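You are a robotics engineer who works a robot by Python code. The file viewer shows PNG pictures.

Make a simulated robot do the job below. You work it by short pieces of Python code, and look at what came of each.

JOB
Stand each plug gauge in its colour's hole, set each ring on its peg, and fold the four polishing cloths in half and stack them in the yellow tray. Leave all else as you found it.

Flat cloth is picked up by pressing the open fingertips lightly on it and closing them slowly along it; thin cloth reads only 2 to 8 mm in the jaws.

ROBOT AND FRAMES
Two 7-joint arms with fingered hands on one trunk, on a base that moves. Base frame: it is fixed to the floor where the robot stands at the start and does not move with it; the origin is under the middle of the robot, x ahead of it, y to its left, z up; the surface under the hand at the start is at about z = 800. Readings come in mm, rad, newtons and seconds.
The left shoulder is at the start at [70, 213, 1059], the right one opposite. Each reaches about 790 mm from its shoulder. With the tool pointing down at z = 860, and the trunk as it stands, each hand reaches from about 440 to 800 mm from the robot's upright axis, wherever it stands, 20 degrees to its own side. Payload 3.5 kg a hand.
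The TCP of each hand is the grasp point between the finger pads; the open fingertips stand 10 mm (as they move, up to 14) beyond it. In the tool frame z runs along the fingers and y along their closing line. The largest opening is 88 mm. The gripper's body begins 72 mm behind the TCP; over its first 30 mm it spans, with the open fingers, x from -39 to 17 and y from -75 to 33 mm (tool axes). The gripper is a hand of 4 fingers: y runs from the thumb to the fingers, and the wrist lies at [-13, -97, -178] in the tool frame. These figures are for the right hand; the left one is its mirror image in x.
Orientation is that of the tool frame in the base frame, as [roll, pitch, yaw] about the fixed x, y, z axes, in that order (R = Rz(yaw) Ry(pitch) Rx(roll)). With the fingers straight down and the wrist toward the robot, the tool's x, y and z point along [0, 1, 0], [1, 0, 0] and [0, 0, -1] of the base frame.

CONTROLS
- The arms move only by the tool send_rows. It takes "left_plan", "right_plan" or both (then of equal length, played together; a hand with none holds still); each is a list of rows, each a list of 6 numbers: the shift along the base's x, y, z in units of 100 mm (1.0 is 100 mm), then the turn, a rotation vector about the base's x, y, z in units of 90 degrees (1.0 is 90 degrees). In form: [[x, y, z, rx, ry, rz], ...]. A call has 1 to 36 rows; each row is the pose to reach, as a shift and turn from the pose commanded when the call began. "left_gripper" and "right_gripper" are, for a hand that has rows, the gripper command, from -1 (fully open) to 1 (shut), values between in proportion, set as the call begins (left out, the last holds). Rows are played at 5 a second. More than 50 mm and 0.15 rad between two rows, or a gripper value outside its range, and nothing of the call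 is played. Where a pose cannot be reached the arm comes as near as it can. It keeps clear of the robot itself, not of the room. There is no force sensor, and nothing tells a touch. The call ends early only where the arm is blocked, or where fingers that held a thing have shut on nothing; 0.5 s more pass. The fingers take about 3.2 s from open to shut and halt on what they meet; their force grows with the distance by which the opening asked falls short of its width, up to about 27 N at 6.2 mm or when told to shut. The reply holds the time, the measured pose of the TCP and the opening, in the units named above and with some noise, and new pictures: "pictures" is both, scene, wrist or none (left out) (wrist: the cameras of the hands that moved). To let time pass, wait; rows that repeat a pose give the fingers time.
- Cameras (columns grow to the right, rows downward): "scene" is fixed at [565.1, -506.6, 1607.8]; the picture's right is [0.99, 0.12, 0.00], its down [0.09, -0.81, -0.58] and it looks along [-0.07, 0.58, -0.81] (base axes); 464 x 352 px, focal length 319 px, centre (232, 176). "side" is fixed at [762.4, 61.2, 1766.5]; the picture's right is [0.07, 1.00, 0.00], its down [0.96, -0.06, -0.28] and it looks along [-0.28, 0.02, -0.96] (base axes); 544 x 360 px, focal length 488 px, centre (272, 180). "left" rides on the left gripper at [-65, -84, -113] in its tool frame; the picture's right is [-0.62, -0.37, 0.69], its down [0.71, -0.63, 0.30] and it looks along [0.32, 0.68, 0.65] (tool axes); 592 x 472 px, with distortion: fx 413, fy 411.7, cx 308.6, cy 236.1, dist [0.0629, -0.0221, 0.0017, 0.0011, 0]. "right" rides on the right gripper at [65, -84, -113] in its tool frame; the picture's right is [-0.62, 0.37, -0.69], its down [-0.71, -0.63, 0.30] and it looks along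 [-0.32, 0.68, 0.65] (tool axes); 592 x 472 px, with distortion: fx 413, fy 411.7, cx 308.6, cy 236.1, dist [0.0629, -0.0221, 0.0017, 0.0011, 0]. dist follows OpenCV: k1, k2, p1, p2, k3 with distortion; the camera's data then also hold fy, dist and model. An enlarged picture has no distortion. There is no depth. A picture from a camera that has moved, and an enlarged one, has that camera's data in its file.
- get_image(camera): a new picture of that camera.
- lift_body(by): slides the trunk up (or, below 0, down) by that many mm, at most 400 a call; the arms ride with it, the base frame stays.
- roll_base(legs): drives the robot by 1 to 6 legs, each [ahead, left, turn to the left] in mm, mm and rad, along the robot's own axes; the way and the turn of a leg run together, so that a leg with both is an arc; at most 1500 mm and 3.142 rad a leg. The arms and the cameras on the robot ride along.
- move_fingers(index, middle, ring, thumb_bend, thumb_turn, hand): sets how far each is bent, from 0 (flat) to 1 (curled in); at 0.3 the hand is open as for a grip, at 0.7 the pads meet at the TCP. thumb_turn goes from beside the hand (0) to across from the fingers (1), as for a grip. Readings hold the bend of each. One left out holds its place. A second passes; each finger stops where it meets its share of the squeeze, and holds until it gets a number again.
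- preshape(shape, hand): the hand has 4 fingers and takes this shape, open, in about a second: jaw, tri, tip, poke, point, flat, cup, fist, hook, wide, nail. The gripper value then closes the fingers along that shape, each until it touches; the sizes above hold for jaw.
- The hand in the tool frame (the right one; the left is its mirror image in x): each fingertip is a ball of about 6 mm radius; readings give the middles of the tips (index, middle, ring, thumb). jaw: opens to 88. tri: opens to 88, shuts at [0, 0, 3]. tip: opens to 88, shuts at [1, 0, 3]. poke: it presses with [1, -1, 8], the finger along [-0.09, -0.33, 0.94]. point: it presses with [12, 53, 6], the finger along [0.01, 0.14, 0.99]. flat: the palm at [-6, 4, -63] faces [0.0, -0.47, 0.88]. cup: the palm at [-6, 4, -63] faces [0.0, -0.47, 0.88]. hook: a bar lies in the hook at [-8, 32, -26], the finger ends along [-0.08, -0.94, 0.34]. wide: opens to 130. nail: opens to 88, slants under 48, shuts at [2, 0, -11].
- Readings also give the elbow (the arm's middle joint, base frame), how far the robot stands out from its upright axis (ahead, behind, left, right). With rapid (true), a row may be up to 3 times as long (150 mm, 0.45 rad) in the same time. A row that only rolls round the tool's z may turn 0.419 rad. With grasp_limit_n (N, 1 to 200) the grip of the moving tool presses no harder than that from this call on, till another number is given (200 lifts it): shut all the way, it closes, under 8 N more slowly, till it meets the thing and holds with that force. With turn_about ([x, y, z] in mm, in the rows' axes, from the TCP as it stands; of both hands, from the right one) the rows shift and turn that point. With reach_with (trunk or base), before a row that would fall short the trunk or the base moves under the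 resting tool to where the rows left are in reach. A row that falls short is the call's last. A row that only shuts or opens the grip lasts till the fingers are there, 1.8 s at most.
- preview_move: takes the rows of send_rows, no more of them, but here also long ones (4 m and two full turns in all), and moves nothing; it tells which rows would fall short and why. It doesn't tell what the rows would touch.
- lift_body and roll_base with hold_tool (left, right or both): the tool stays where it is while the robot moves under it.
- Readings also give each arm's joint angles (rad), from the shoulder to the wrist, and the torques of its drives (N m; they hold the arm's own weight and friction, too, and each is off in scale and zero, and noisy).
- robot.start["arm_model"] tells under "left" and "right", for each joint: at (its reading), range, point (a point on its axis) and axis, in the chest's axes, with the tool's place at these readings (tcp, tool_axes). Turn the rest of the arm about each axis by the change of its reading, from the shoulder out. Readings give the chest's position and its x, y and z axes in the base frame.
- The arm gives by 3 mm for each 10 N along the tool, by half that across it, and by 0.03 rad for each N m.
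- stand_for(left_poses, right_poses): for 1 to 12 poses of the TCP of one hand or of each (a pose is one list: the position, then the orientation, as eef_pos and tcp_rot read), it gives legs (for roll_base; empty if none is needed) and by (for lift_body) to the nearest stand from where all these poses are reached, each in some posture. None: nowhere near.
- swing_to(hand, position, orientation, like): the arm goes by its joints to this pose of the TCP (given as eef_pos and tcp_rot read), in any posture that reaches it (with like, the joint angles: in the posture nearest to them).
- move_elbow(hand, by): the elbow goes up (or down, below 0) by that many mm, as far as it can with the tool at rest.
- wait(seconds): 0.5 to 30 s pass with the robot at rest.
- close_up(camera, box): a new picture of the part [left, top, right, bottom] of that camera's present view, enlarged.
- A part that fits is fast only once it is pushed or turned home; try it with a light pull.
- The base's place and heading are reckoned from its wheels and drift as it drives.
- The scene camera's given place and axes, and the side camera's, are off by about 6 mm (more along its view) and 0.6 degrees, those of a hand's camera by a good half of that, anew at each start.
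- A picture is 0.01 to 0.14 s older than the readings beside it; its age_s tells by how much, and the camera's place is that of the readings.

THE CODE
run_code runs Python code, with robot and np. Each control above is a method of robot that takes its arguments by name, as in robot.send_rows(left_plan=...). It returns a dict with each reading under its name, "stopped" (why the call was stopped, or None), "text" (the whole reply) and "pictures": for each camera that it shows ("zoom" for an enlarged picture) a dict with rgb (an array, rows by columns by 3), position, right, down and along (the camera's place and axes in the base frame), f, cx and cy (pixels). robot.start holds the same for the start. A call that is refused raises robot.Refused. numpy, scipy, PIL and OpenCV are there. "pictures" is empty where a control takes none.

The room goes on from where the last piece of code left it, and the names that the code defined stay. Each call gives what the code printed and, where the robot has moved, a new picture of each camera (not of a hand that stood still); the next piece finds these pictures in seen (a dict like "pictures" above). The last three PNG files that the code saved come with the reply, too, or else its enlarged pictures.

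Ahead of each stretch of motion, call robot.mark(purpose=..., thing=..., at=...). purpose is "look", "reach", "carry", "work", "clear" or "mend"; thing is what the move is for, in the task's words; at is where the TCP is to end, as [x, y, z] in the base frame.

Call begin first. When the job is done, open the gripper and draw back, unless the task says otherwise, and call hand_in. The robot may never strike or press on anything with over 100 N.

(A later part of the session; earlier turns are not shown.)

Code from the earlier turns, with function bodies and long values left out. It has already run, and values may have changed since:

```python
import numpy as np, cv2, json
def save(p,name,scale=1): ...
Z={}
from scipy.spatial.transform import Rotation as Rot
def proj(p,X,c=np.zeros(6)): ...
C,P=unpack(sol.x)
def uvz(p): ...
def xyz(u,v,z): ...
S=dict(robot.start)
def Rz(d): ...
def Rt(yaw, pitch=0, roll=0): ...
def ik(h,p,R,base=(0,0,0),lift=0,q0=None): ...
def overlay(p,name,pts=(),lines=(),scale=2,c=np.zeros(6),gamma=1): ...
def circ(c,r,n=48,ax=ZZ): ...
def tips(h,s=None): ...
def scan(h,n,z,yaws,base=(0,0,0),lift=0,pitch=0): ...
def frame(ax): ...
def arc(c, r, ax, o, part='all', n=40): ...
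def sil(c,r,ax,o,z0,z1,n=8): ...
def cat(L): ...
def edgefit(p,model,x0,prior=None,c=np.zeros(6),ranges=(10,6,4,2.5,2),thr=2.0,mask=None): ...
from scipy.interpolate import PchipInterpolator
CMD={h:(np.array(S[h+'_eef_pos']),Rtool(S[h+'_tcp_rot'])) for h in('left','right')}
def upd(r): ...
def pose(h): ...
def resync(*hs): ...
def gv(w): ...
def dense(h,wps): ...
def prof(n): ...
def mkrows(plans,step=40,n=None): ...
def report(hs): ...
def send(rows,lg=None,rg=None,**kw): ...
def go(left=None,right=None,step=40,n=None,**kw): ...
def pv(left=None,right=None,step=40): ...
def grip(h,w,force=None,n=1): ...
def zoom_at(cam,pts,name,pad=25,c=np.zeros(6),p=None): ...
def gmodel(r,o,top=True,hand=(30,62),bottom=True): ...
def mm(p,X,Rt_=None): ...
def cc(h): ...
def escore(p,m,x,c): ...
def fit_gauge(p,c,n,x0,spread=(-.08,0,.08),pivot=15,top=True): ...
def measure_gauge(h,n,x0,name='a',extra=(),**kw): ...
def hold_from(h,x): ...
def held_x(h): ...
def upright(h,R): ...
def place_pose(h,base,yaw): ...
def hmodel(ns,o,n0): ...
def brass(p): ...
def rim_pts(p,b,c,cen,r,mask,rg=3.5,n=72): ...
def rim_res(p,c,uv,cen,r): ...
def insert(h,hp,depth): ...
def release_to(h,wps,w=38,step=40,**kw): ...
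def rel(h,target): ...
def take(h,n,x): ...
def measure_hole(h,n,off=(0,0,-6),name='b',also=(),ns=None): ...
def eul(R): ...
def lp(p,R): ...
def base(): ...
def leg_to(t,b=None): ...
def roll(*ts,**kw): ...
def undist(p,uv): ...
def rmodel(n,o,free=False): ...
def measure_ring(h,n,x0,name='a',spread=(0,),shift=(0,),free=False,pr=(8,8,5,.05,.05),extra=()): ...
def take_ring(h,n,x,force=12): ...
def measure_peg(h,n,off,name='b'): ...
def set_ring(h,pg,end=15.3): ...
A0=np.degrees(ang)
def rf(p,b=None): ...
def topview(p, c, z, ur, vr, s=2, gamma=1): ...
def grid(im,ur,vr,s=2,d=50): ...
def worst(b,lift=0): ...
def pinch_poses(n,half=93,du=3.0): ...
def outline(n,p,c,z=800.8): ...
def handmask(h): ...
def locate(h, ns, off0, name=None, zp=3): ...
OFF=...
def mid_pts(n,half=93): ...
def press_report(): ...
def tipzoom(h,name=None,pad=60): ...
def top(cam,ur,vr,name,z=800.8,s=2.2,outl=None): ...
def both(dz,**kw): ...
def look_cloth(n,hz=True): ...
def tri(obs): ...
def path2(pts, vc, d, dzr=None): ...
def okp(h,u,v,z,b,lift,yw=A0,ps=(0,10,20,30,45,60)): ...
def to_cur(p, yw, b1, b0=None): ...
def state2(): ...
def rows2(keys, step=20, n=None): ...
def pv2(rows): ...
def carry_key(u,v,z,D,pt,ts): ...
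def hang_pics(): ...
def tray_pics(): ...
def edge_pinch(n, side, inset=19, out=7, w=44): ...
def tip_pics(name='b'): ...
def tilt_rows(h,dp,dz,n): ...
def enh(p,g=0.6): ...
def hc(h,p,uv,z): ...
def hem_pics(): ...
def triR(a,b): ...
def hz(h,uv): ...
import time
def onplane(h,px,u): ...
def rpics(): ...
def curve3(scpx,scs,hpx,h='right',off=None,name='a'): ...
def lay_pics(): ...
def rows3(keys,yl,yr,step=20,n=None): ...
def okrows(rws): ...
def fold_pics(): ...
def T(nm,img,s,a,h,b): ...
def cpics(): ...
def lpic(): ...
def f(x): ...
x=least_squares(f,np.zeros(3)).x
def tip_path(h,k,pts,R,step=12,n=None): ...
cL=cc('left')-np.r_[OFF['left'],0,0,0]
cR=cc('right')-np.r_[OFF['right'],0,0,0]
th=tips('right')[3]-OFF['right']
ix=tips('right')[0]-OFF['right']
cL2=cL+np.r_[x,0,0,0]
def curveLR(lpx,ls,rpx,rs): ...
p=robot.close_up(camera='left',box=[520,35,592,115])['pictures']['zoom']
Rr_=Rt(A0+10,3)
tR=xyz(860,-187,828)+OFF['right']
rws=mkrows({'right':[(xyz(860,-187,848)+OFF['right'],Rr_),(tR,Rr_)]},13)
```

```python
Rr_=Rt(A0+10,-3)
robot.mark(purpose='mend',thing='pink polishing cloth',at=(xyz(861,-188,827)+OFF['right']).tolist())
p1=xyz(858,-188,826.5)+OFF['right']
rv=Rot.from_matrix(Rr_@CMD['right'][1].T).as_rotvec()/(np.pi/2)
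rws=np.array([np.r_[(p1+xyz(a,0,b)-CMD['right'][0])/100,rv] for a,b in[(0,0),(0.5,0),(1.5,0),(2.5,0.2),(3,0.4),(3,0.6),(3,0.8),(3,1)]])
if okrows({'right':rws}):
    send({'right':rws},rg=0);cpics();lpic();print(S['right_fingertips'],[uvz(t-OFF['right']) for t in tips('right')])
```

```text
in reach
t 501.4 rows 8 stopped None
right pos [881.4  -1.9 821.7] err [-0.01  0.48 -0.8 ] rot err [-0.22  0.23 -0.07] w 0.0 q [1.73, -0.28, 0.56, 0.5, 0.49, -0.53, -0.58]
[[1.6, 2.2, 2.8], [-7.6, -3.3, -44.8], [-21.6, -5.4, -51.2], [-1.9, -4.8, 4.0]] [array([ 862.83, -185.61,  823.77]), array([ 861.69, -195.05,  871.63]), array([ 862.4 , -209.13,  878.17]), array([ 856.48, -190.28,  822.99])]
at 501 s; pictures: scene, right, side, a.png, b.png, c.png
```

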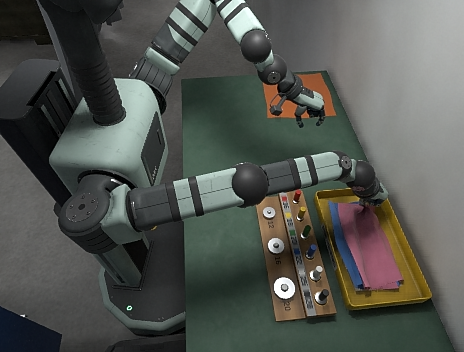

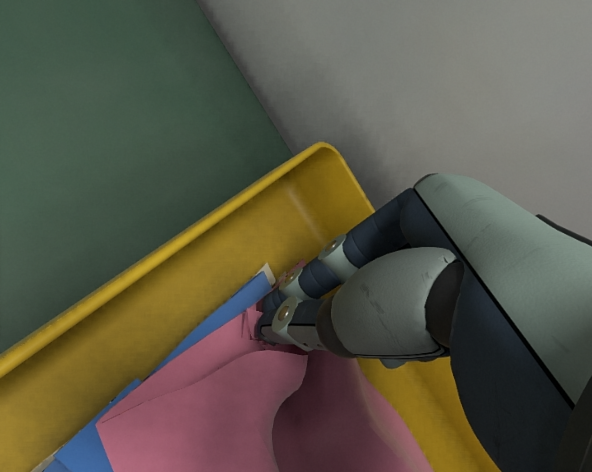

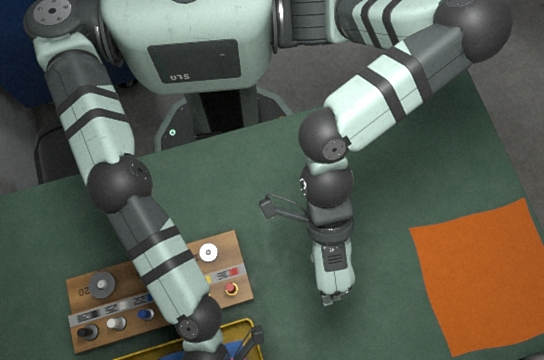

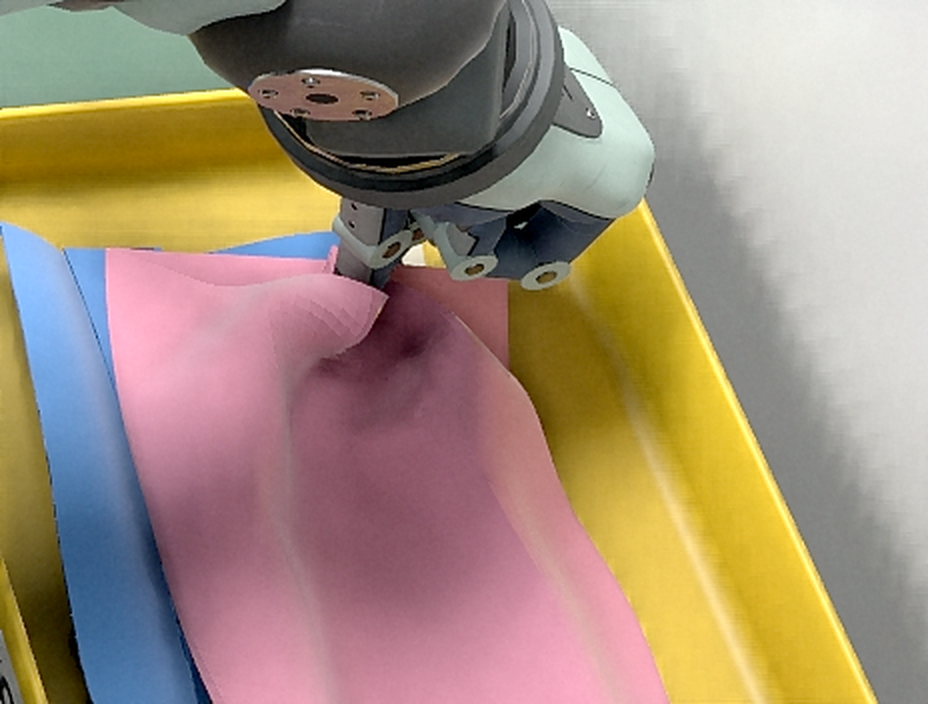

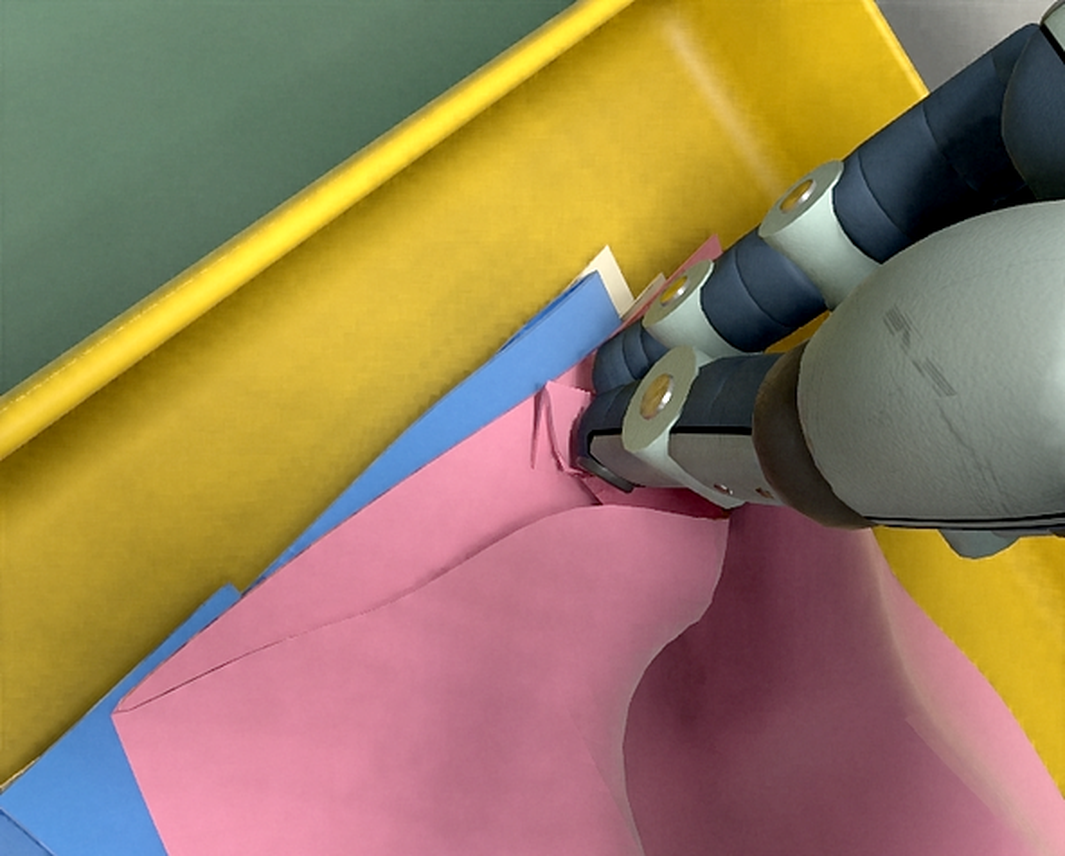

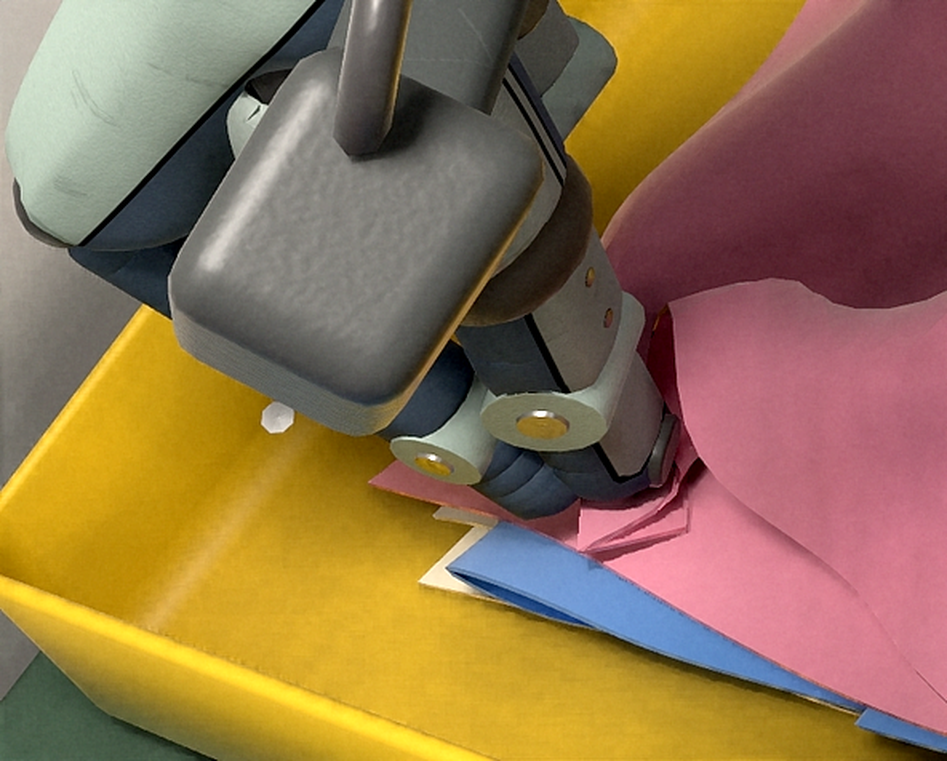

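```python
rws=tip_path('right',3,[(868,-191,822),(879,-193,819),(888,-195,816)],[Rt(A0+8,2),Rt(A0+6,7),Rt(A0+5,10)],step=11)
if okrows(rws):
    robot.mark(purpose='mend',thing='pink polishing cloth',at=(xyz(892,-193,820)+OFF['right']).tolist())
    send(rws);cpics();lpic();print(S['right_fingertips'],[uvz(t-OFF['right']) for t in tips('right')])
```

```text
in reach
t 503.8 rows 10 stopped None
right pos [912.2   0.2 815.6] err [-0.34  0.34 -0.17] rot err [ 0.18  0.18 -0.28] w 0.0 q [1.73, -0.2, 0.65, 0.66, 0.42, -0.15, -0.52]
[[1.6, 2.2, 2.8], [-7.0, -1.9, -48.2], [-20.9, -4.5, -55.0], [-1.9, -4.8, 4.0]] [array([ 894.1 , -190.53,  818.23]), array([ 882.07, -200.35,  867.73]), array([ 879.5 , -214.54,  873.93]), array([ 887.72, -194.56,  815.83])]
at 505 s; pictures: scene, right, side, a.png, b.png, c.png
```

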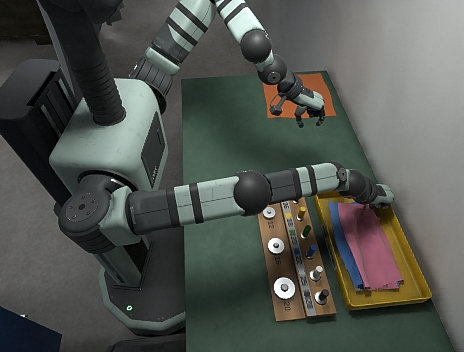

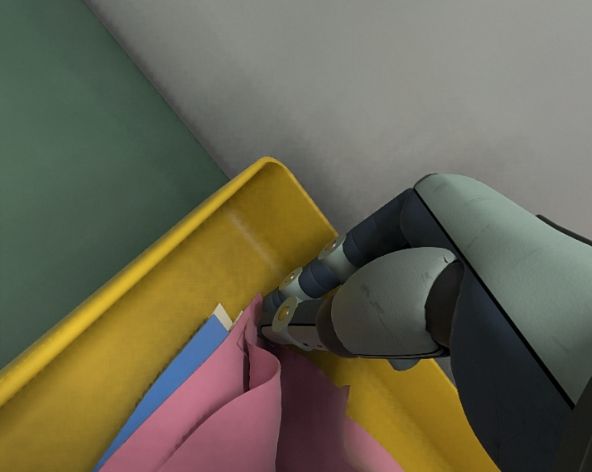

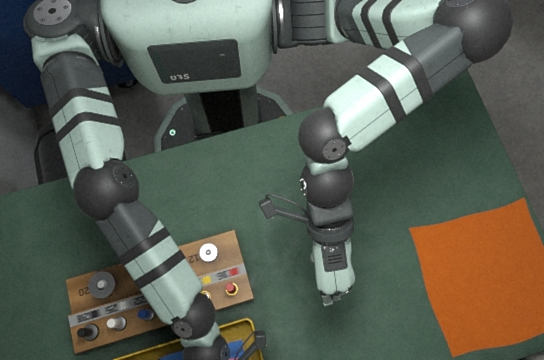

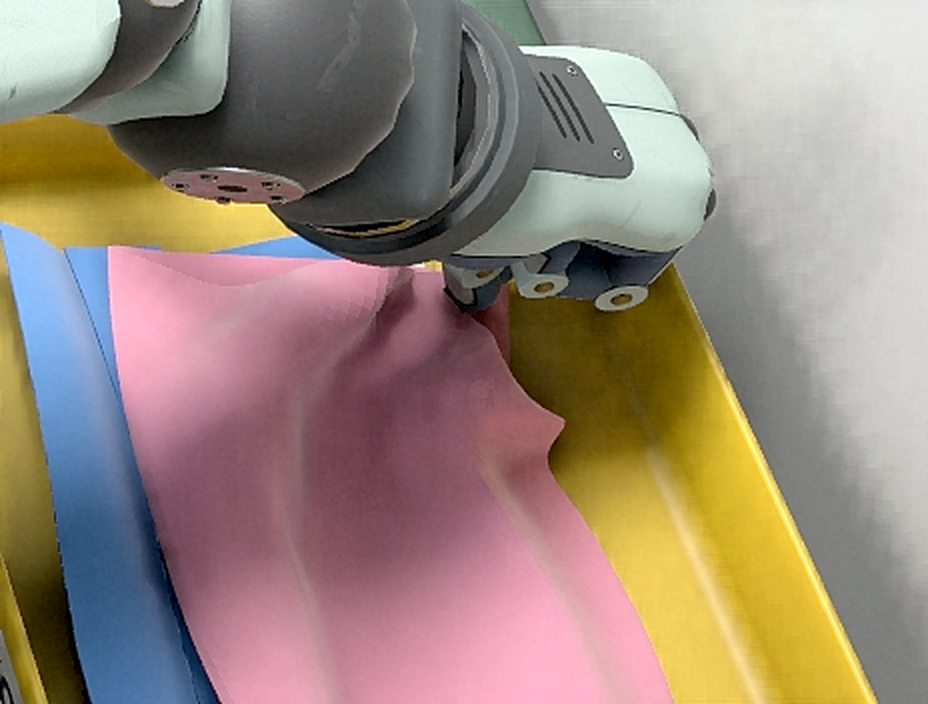

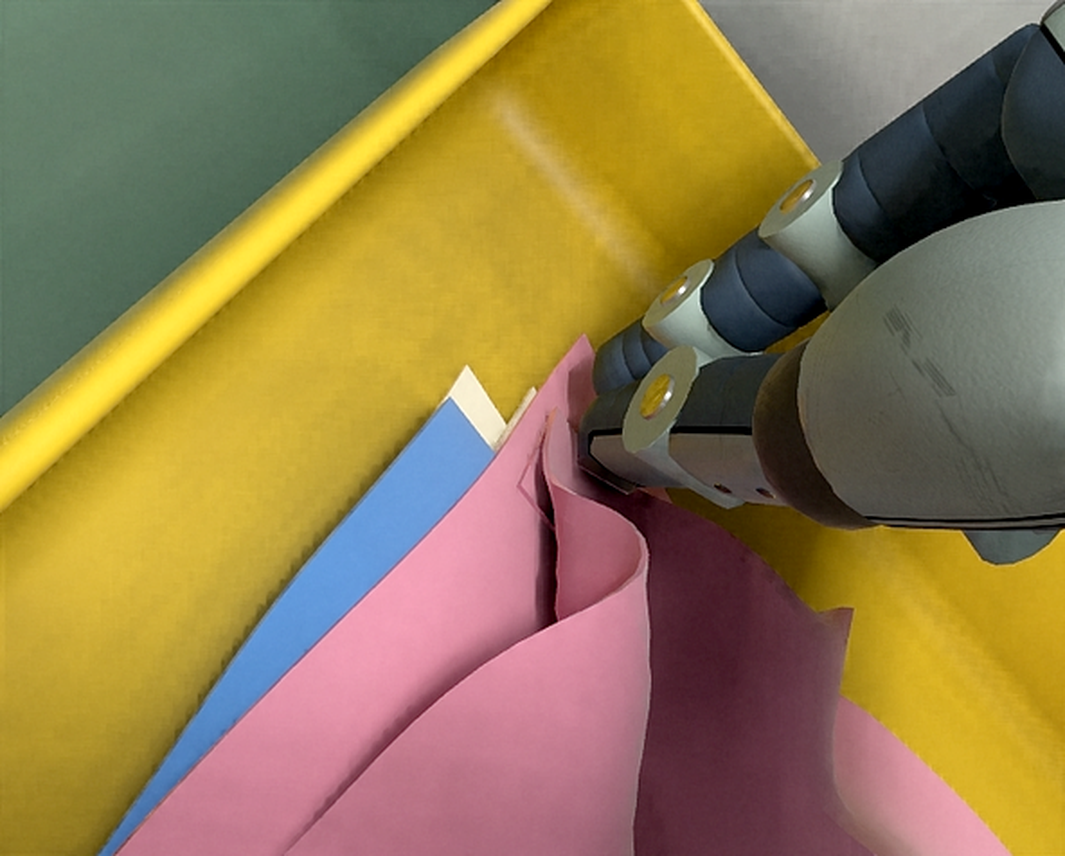

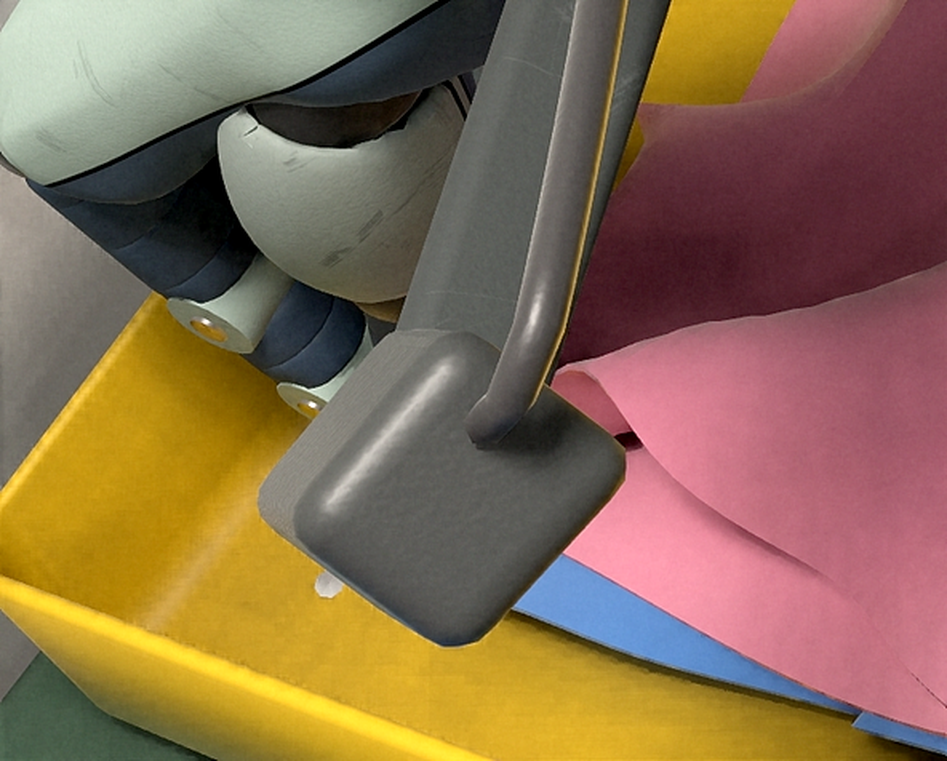

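```python
tR=xyz(868,-196,872)+OFF['right']
robot.mark(purpose='mend',thing='pink polishing cloth',at=tR.tolist())
go(right=[(CMD['right'][0]+xyz(2,0,24),CMD['right'][1])],n=3)
go(right=[(xyz(888,-194,862)+OFF['right'],Rt(A0+5,7)),(tR,Rt(A0+5,4))],n=4,rg=30);time.sleep(1.5);cpics();lpic()
```

```text
t 506.4 rows 3 stopped None
right pos [913.5   0.7 838.9] err [-0.99  0.39 -0.87] rot err [ 0.15  0.28 -0.28] w 0.0 q [1.78, -0.2, 0.66, 0.68, 0.44, -0.18, -0.52]
t 507.8 rows 4 stopped None
right pos [888.8  -8.3 866.3] err [-1.22  0.32 -0.7 ] rot err [-0.27  0.11 -0.22] w 30.6 q [1.9, -0.17, 0.68, 0.8, 0.53, -0.28, -0.5]
at 508 s; pictures: scene, right, side, a.png, b.png, c.png
```

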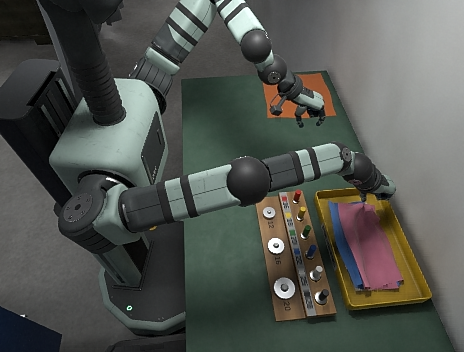

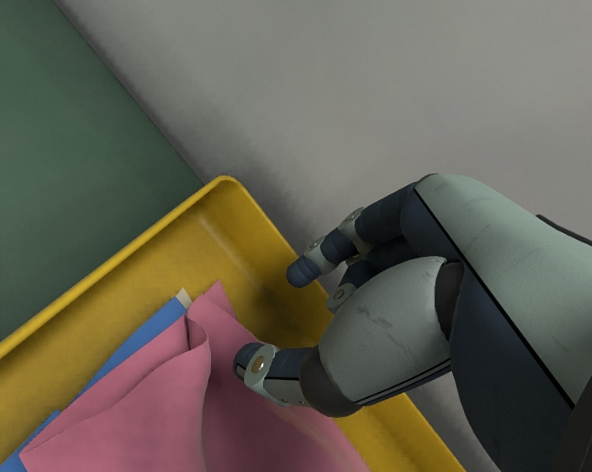

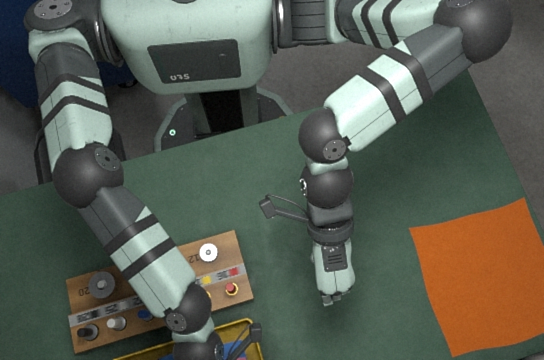

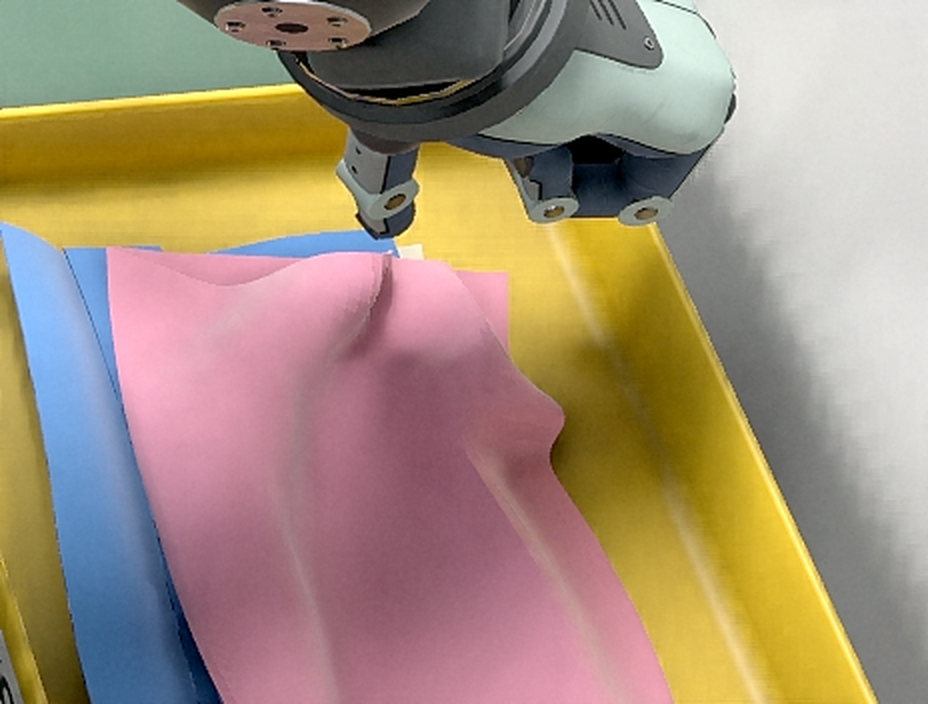

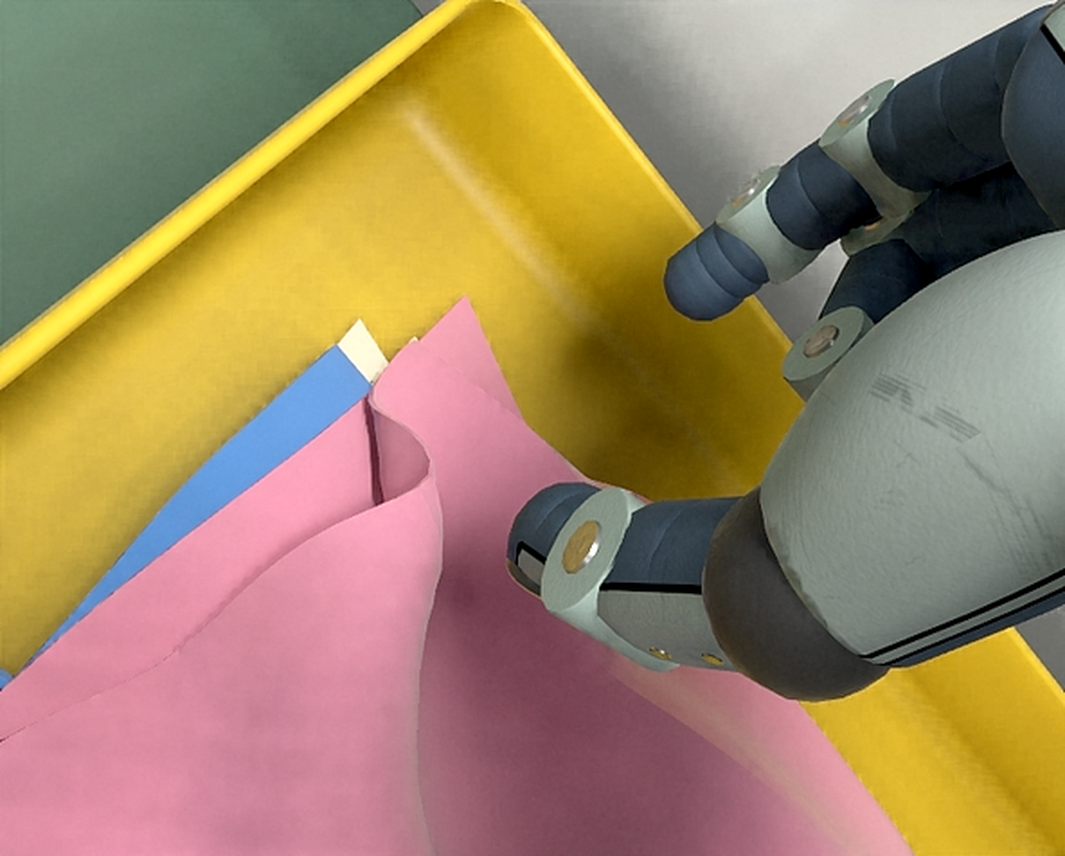

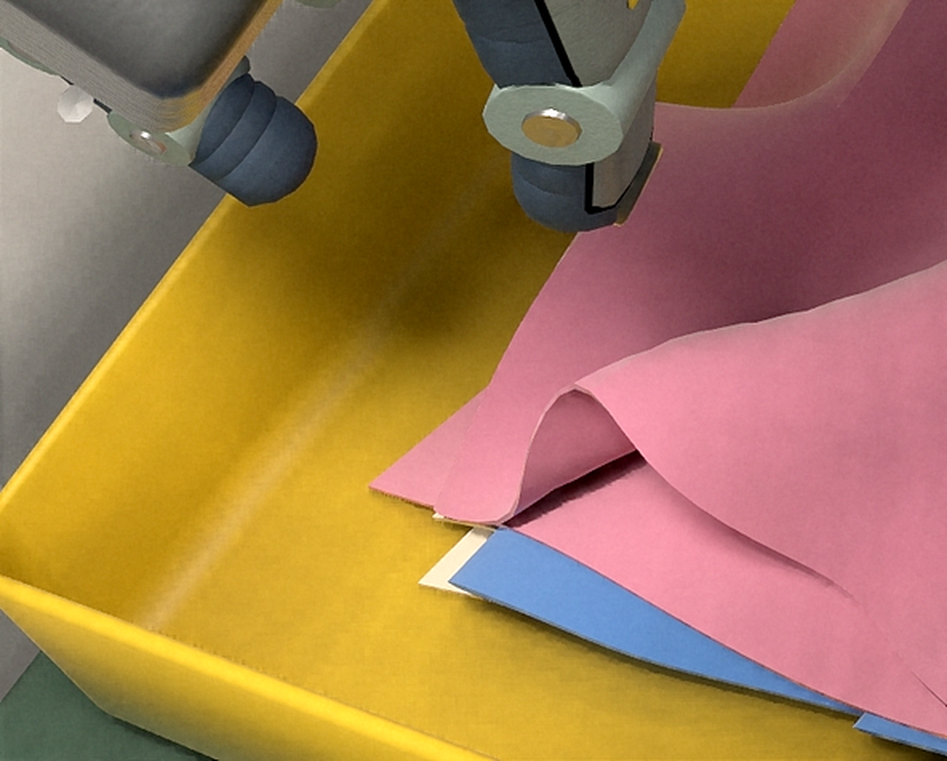

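```python
Rr_=Rt(A0,14)
rws=tip_path('right',3,[(850,-300,872),(860,-396,850)],[Rt(A0+3,9),Rr_],step=40)
if okrows(rws):
    robot.mark(purpose='mend',thing='pink polishing cloth',at=(xyz(880,-396,858)+OFF['right']).tolist())
    send(rws)
    p=zoom_at('scene',[xyz(u,v,z) for u in(745,915) for v in(-160,-440) for z in(810,845)],'a',2,c=C['scene']);save(enh(p),'a.png',2.4)
    p=robot.close_up(camera='right',box=[60,180,420,472])['pictures']['zoom'];Z['right']=p;save(enh(p,0.7),'b.png',1.8)
```

```text
in reach
t 509.9 rows 8 stopped None
right pos [ 946.6 -201.2  851.6] err [-0.94 -0.68 -0.57] rot err [ 0.09  0.36 -0.21] w 29.8 q [1.86, 0.26, 0.63, 0.94, 0.25, -0.1, -0.69]
at 510 s; pictures: scene, right, side, a.png, b.png
```

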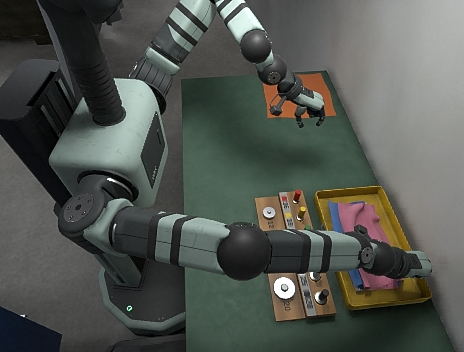

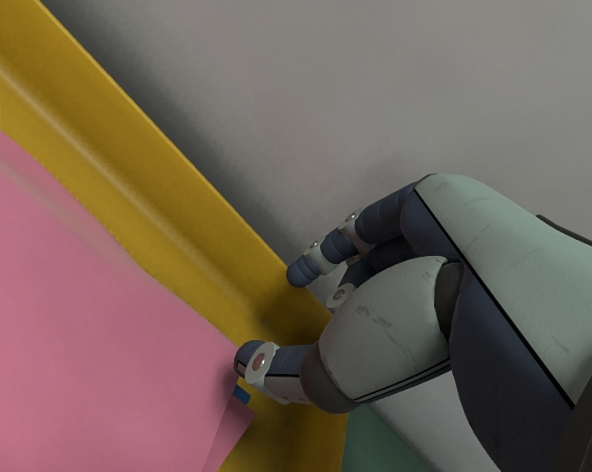

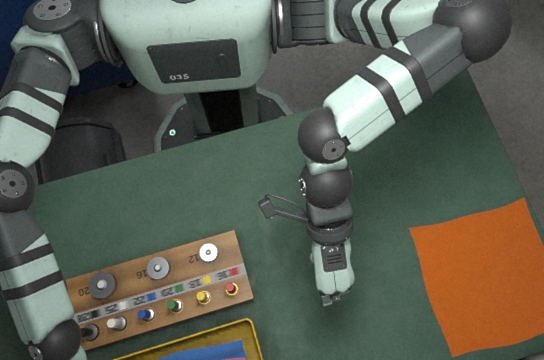

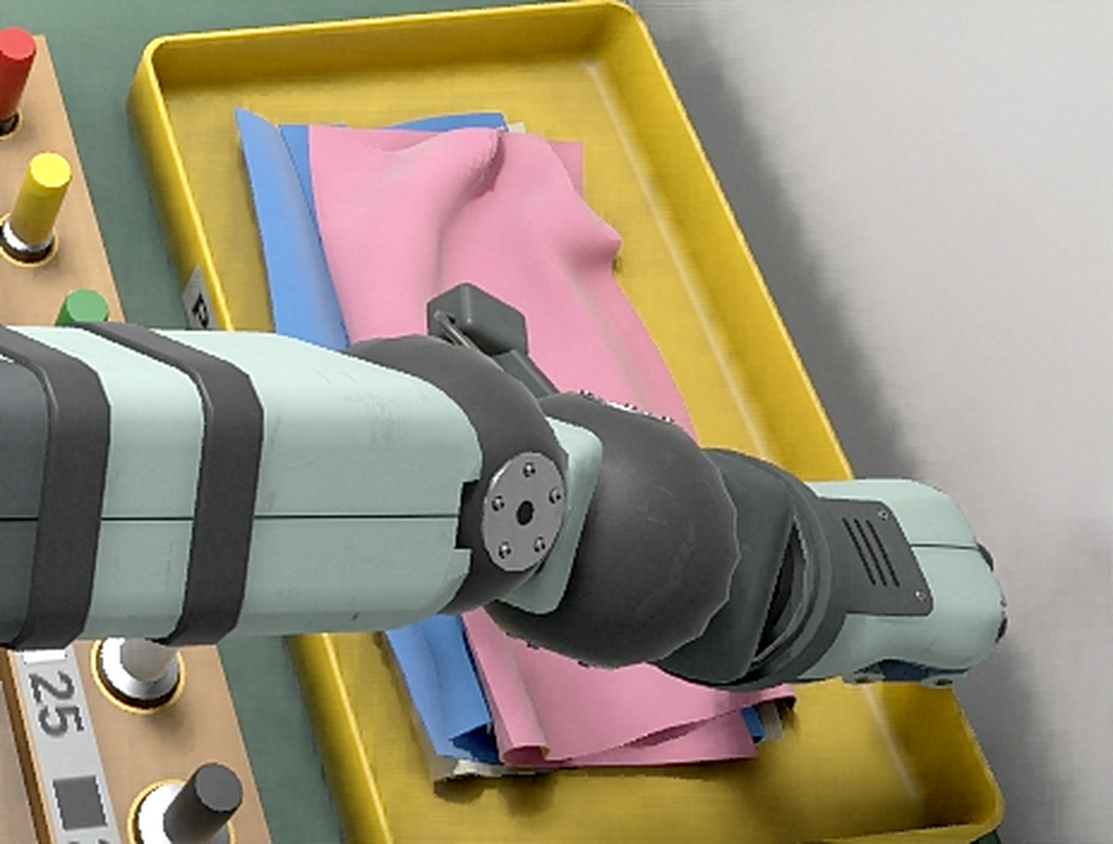

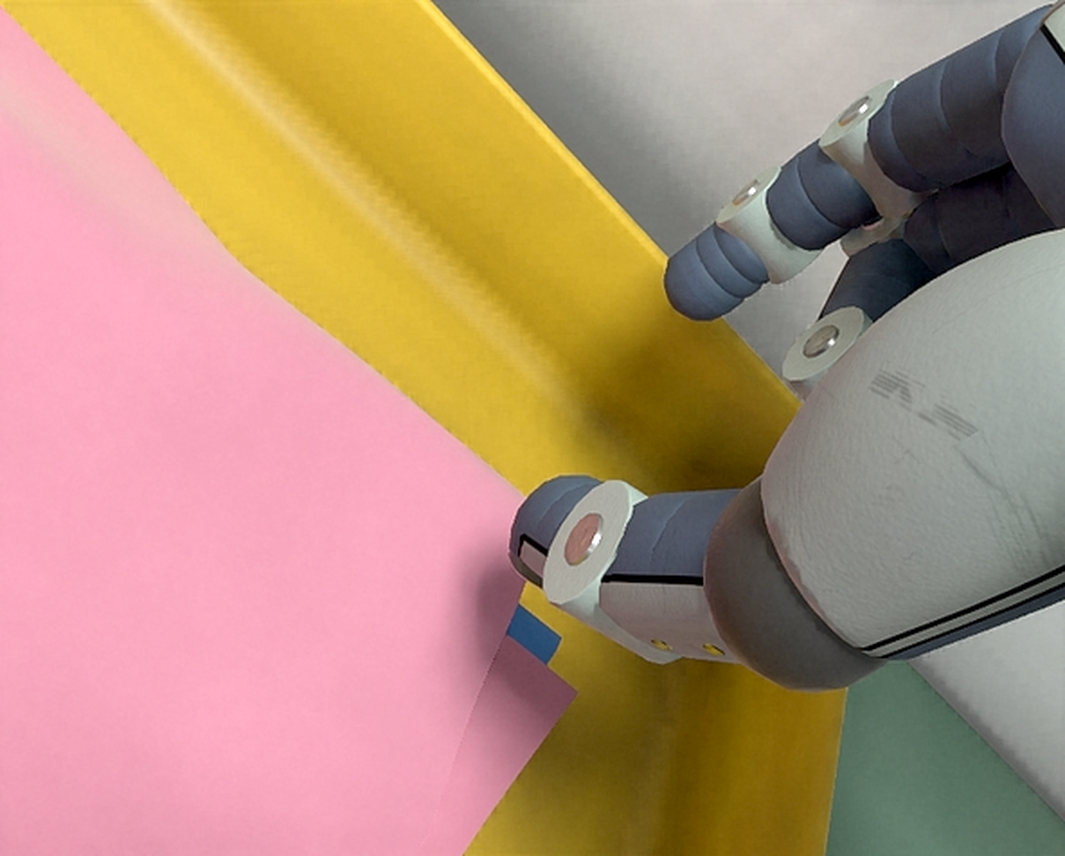

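```python
cR=cc('right')-np.r_[OFF['right'],0,0,0]
for nm,s,b in [('lower corner',(757,757),(578,692)),('blue',(764,738),(560,640)),('cross',(742,708),(506,635))]:
    X,e=tri([(Z['a'],np.array(s)/2.4,C['scene']),(Z['right'],np.array(b)/1.8,cR)]);print(nm,uvz(X).round(1),e)
for px in [(520,495),(380,375),(240,262),(120,135),(10,15),(520,600),(470,720),(435,830)]:
    print(px,[hc('right',Z['right'],np.array(px)/1.8,z).round(0).tolist() for z in (808,818)])
```

```text
lower corner [ 869.  -428.7  814.7] [0.1, 0.1]
blue [ 874.  -422.9  814.3] [0.1, 0.1]
cross [ 869.  -413.2  815.6] [0.9, 0.9]
(520, 495) [[895.0, -410.0, 808.0], [886.0, -405.0, 818.0]]
(380, 375) [[893.0, -380.0, 808.0], [885.0, -376.0, 818.0]]
(240, 262) [[891.0, -353.0, 808.0], [883.0, -351.0, 818.0]]
(120, 135) [[894.0, -329.0, 808.0], [885.0, -330.0, 818.0]]
(10, 15) [[896.0, -309.0, 808.0], [887.0, -310.0, 818.0]]
(520, 600) [[880.0, -418.0, 808.0], [872.0, -412.0, 818.0]]
(470, 720) [[859.0, -418.0, 808.0], [853.0, -411.0, 818.0]]
(435, 830) [[845.0, -419.0, 808.0], [839.0, -413.0, 818.0]]
at 510 s; pictures: none, as the robot has not moved
```

```python
rws=tip_path('right',3,[(863,-398,832),(862,-399,821.8),(854,-405.5,821.8),(846,-412,821.8),(845,-412,834),(845,-410,852)],Rr_,step=9)
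if okrows(rws):
    robot.mark(purpose='mend',thing='pink polishing cloth',at=(xyz(865,-410,860)+OFF['right']).tolist())
    send(rws);time.sleep(1.0)
    p=zoom_at('scene',[xyz(u,v,z) for u in(745,915) for v in(-160,-440) for z in(810,845)],'a',2,c=C['scene']);save(enh(p),'a.png',2.4)
    p=robot.close_up(camera='right',box=[60,180,420,472])['pictures']['zoom'];Z['right']=p;save(enh(p,0.7),'b.png',1.8)
```

```text
in reach
t 513.3 rows 12 stopped None
right pos [ 934.2 -218.4  854.3] err [-0.7  -0.32  0.13] rot err [ 0.08  0.42 -0.21] w 28.9 q [1.91, 0.32, 0.61, 1.05, 0.23, -0.06, -0.7]
at 513 s; pictures: scene, right, side, a.png, b.png
```

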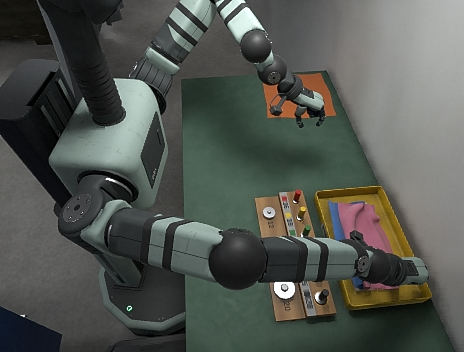

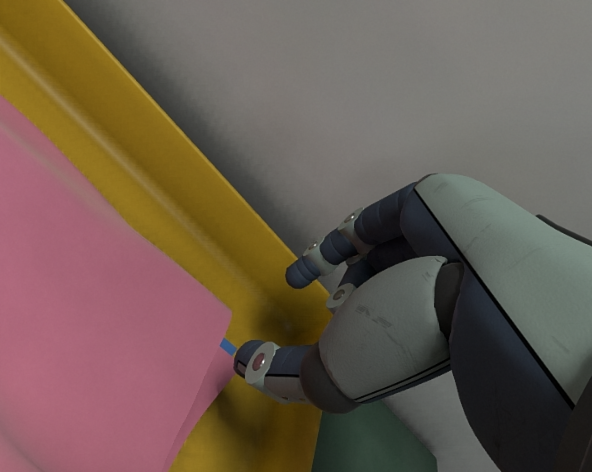

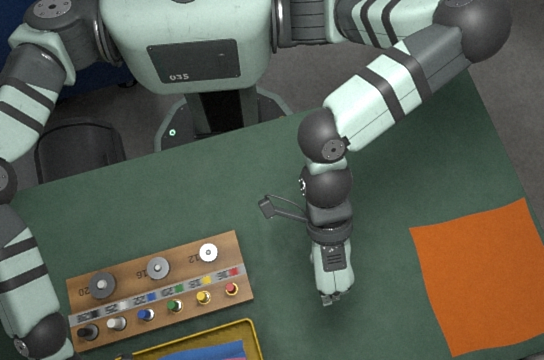

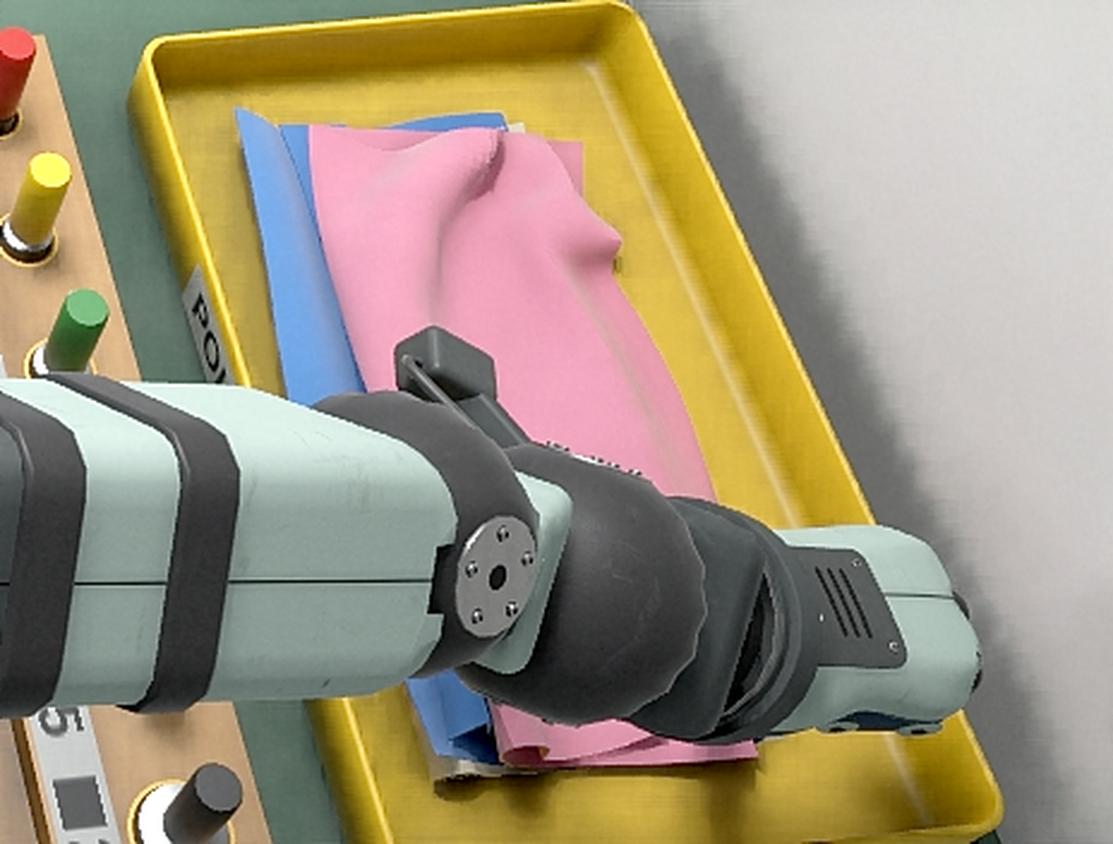

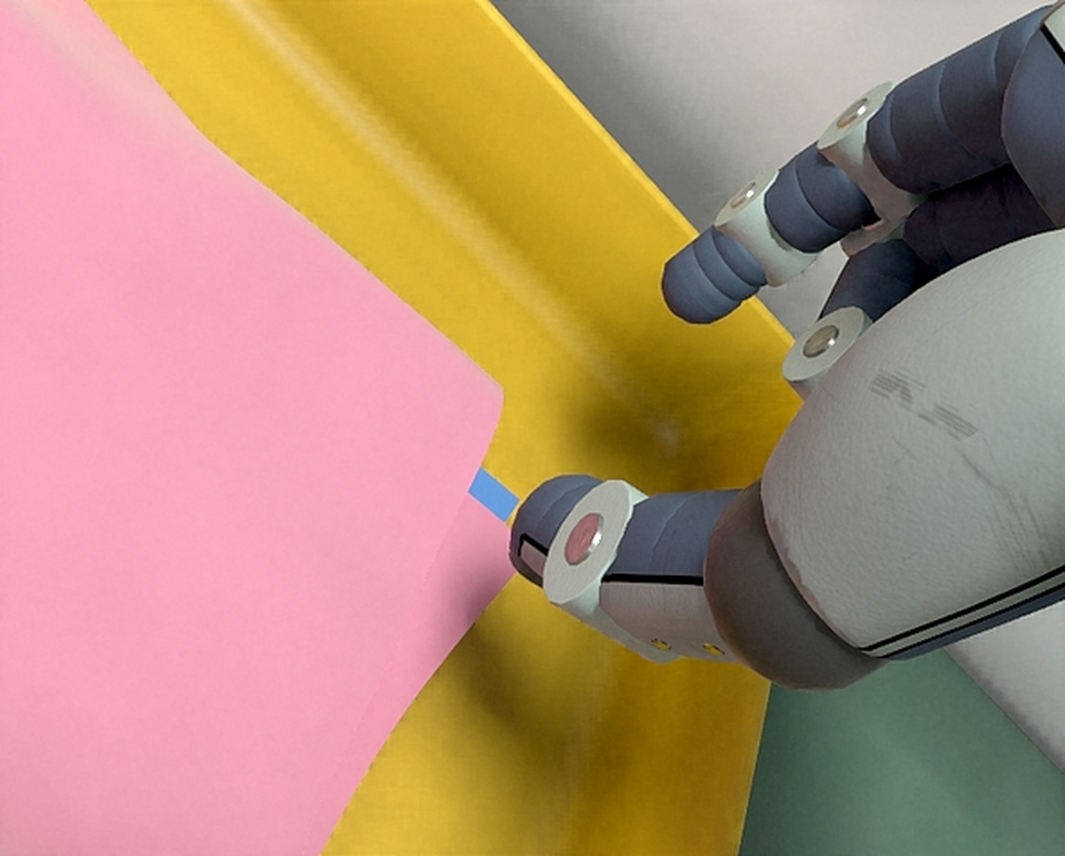

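```python
rws=tip_path('right',3,[(860,-400,834),(863,-399,826),(862,-399,818.3),(854,-405.5,818.3),(846,-412,818.5),(845,-412,832),(845,-410,852)],Rr_,step=9)
if okrows(rws):
    robot.mark(purpose='mend',thing='pink polishing cloth',at=(xyz(865,-410,860)+OFF['right']).tolist())
    send(rws);time.sleep(1.0)
    p=zoom_at('scene',[xyz(u,v,z) for u in(745,915) for v in(-160,-440) for z in(810,845)],'a',2,c=C['scene']);save(enh(p),'a.png',2.4)
    p=robot.close_up(camera='right',box=[60,180,420,472])['pictures']['zoom'];Z['right']=p;save(enh(p,0.7),'b.png',1.8)
```

```text
in reach
t 516.3 rows 14 stopped None
right pos [ 934.7 -218.3  853.4] err [-0.2  -0.22 -0.77] rot err [ 0.08  0.42 -0.21] w 28.9 q [1.9, 0.33, 0.63, 1.05, 0.25, -0.06, -0.72]
at 516 s; pictures: scene, side, a.png, b.png
```

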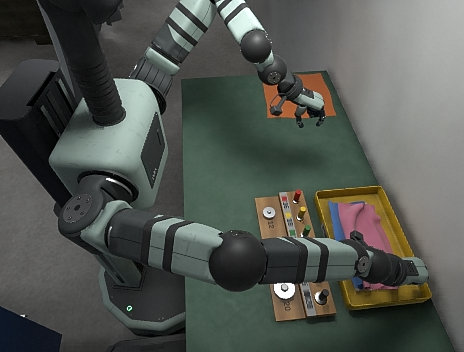

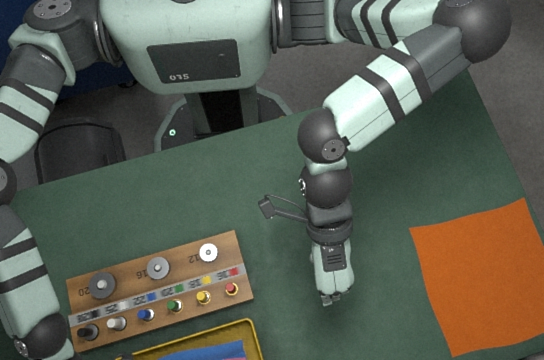

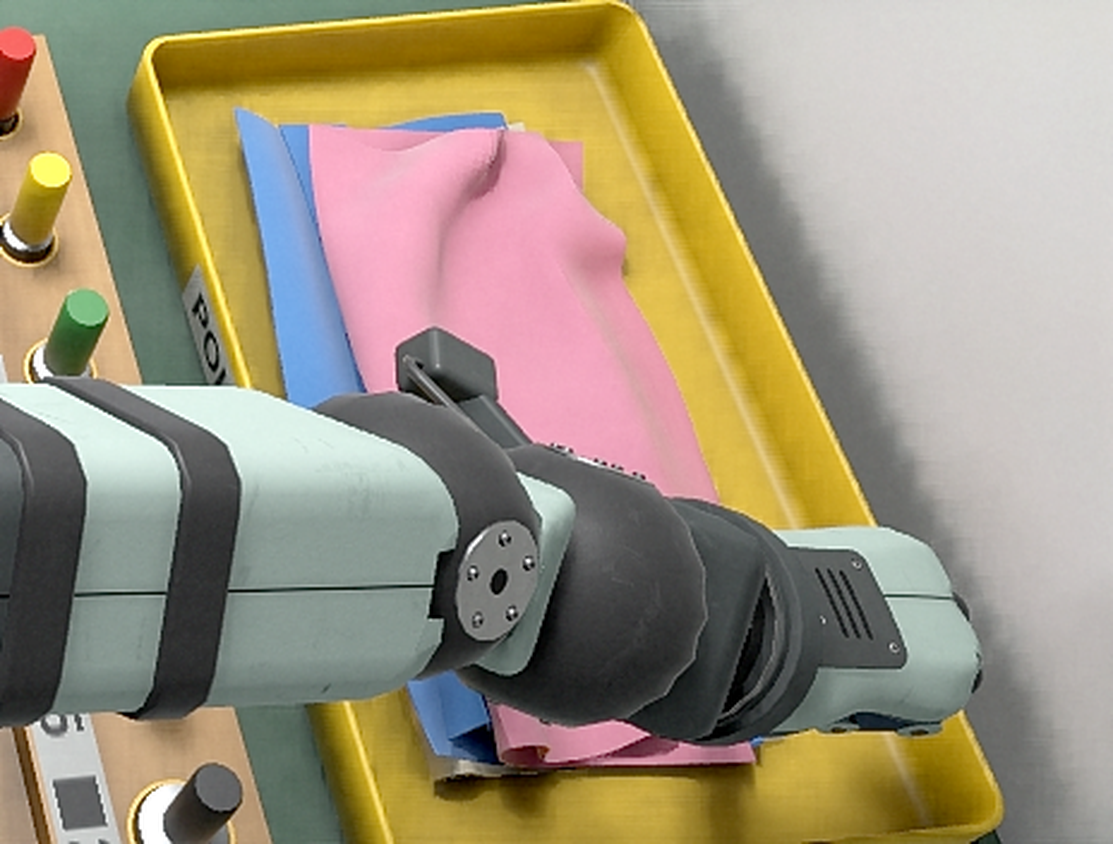

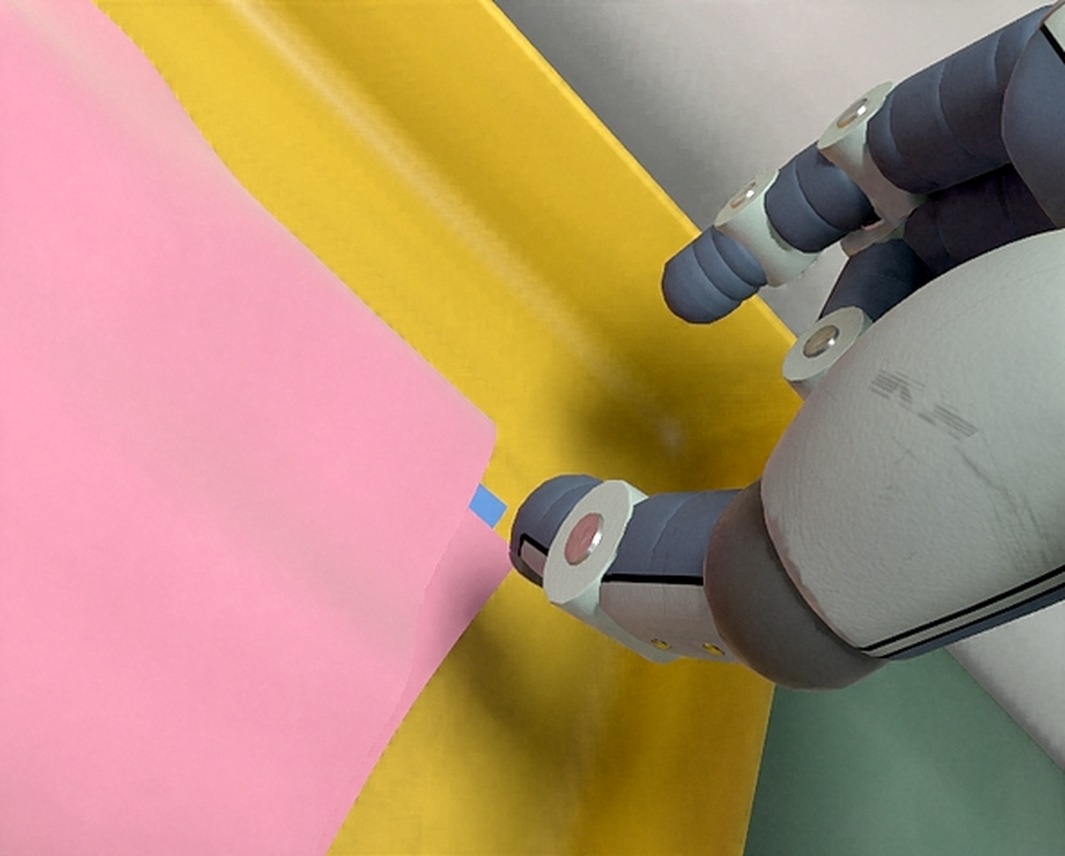

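```python
R5=Rt(A0,6)
rws=tip_path('right',3,[(826,-392,844),(812,-388,830),(799,-388,830),(783,-388,833),(780,-388,850),(778,-388,885)],[Rt(A0,9),R5,R5,R5,R5,R5],step=13)
if okrows(rws):
    robot.mark(purpose='mend',thing='pink polishing cloth',at=(xyz(798,-388,890)+OFF['right']).tolist())
    send(rws);time.sleep(1.0)
    p=zoom_at('scene',[xyz(u,v,z) for u in(745,915) for v in(-160,-440) for z in(810,845)],'a',2,c=C['scene']);save(enh(p),'a.png',2.4)
    p=robot.close_up(camera='right',box=[0,100,420,472])['pictures']['zoom'];Z['right']=p;save(enh(p,0.7),'b.png',1.8)
```

```text
in reach
t 519.2 rows 13 stopped None
right pos [ 864.9 -211.1  883.8] err [-0.56  0.29 -0.5 ] rot err [ 0.22  0.06 -0.26] w 28.9 q [2.14, 0.39, 0.62, 1.39, 0.42, -0.06, -0.64]
at 519 s; pictures: scene, right, side, a.png, b.png
```

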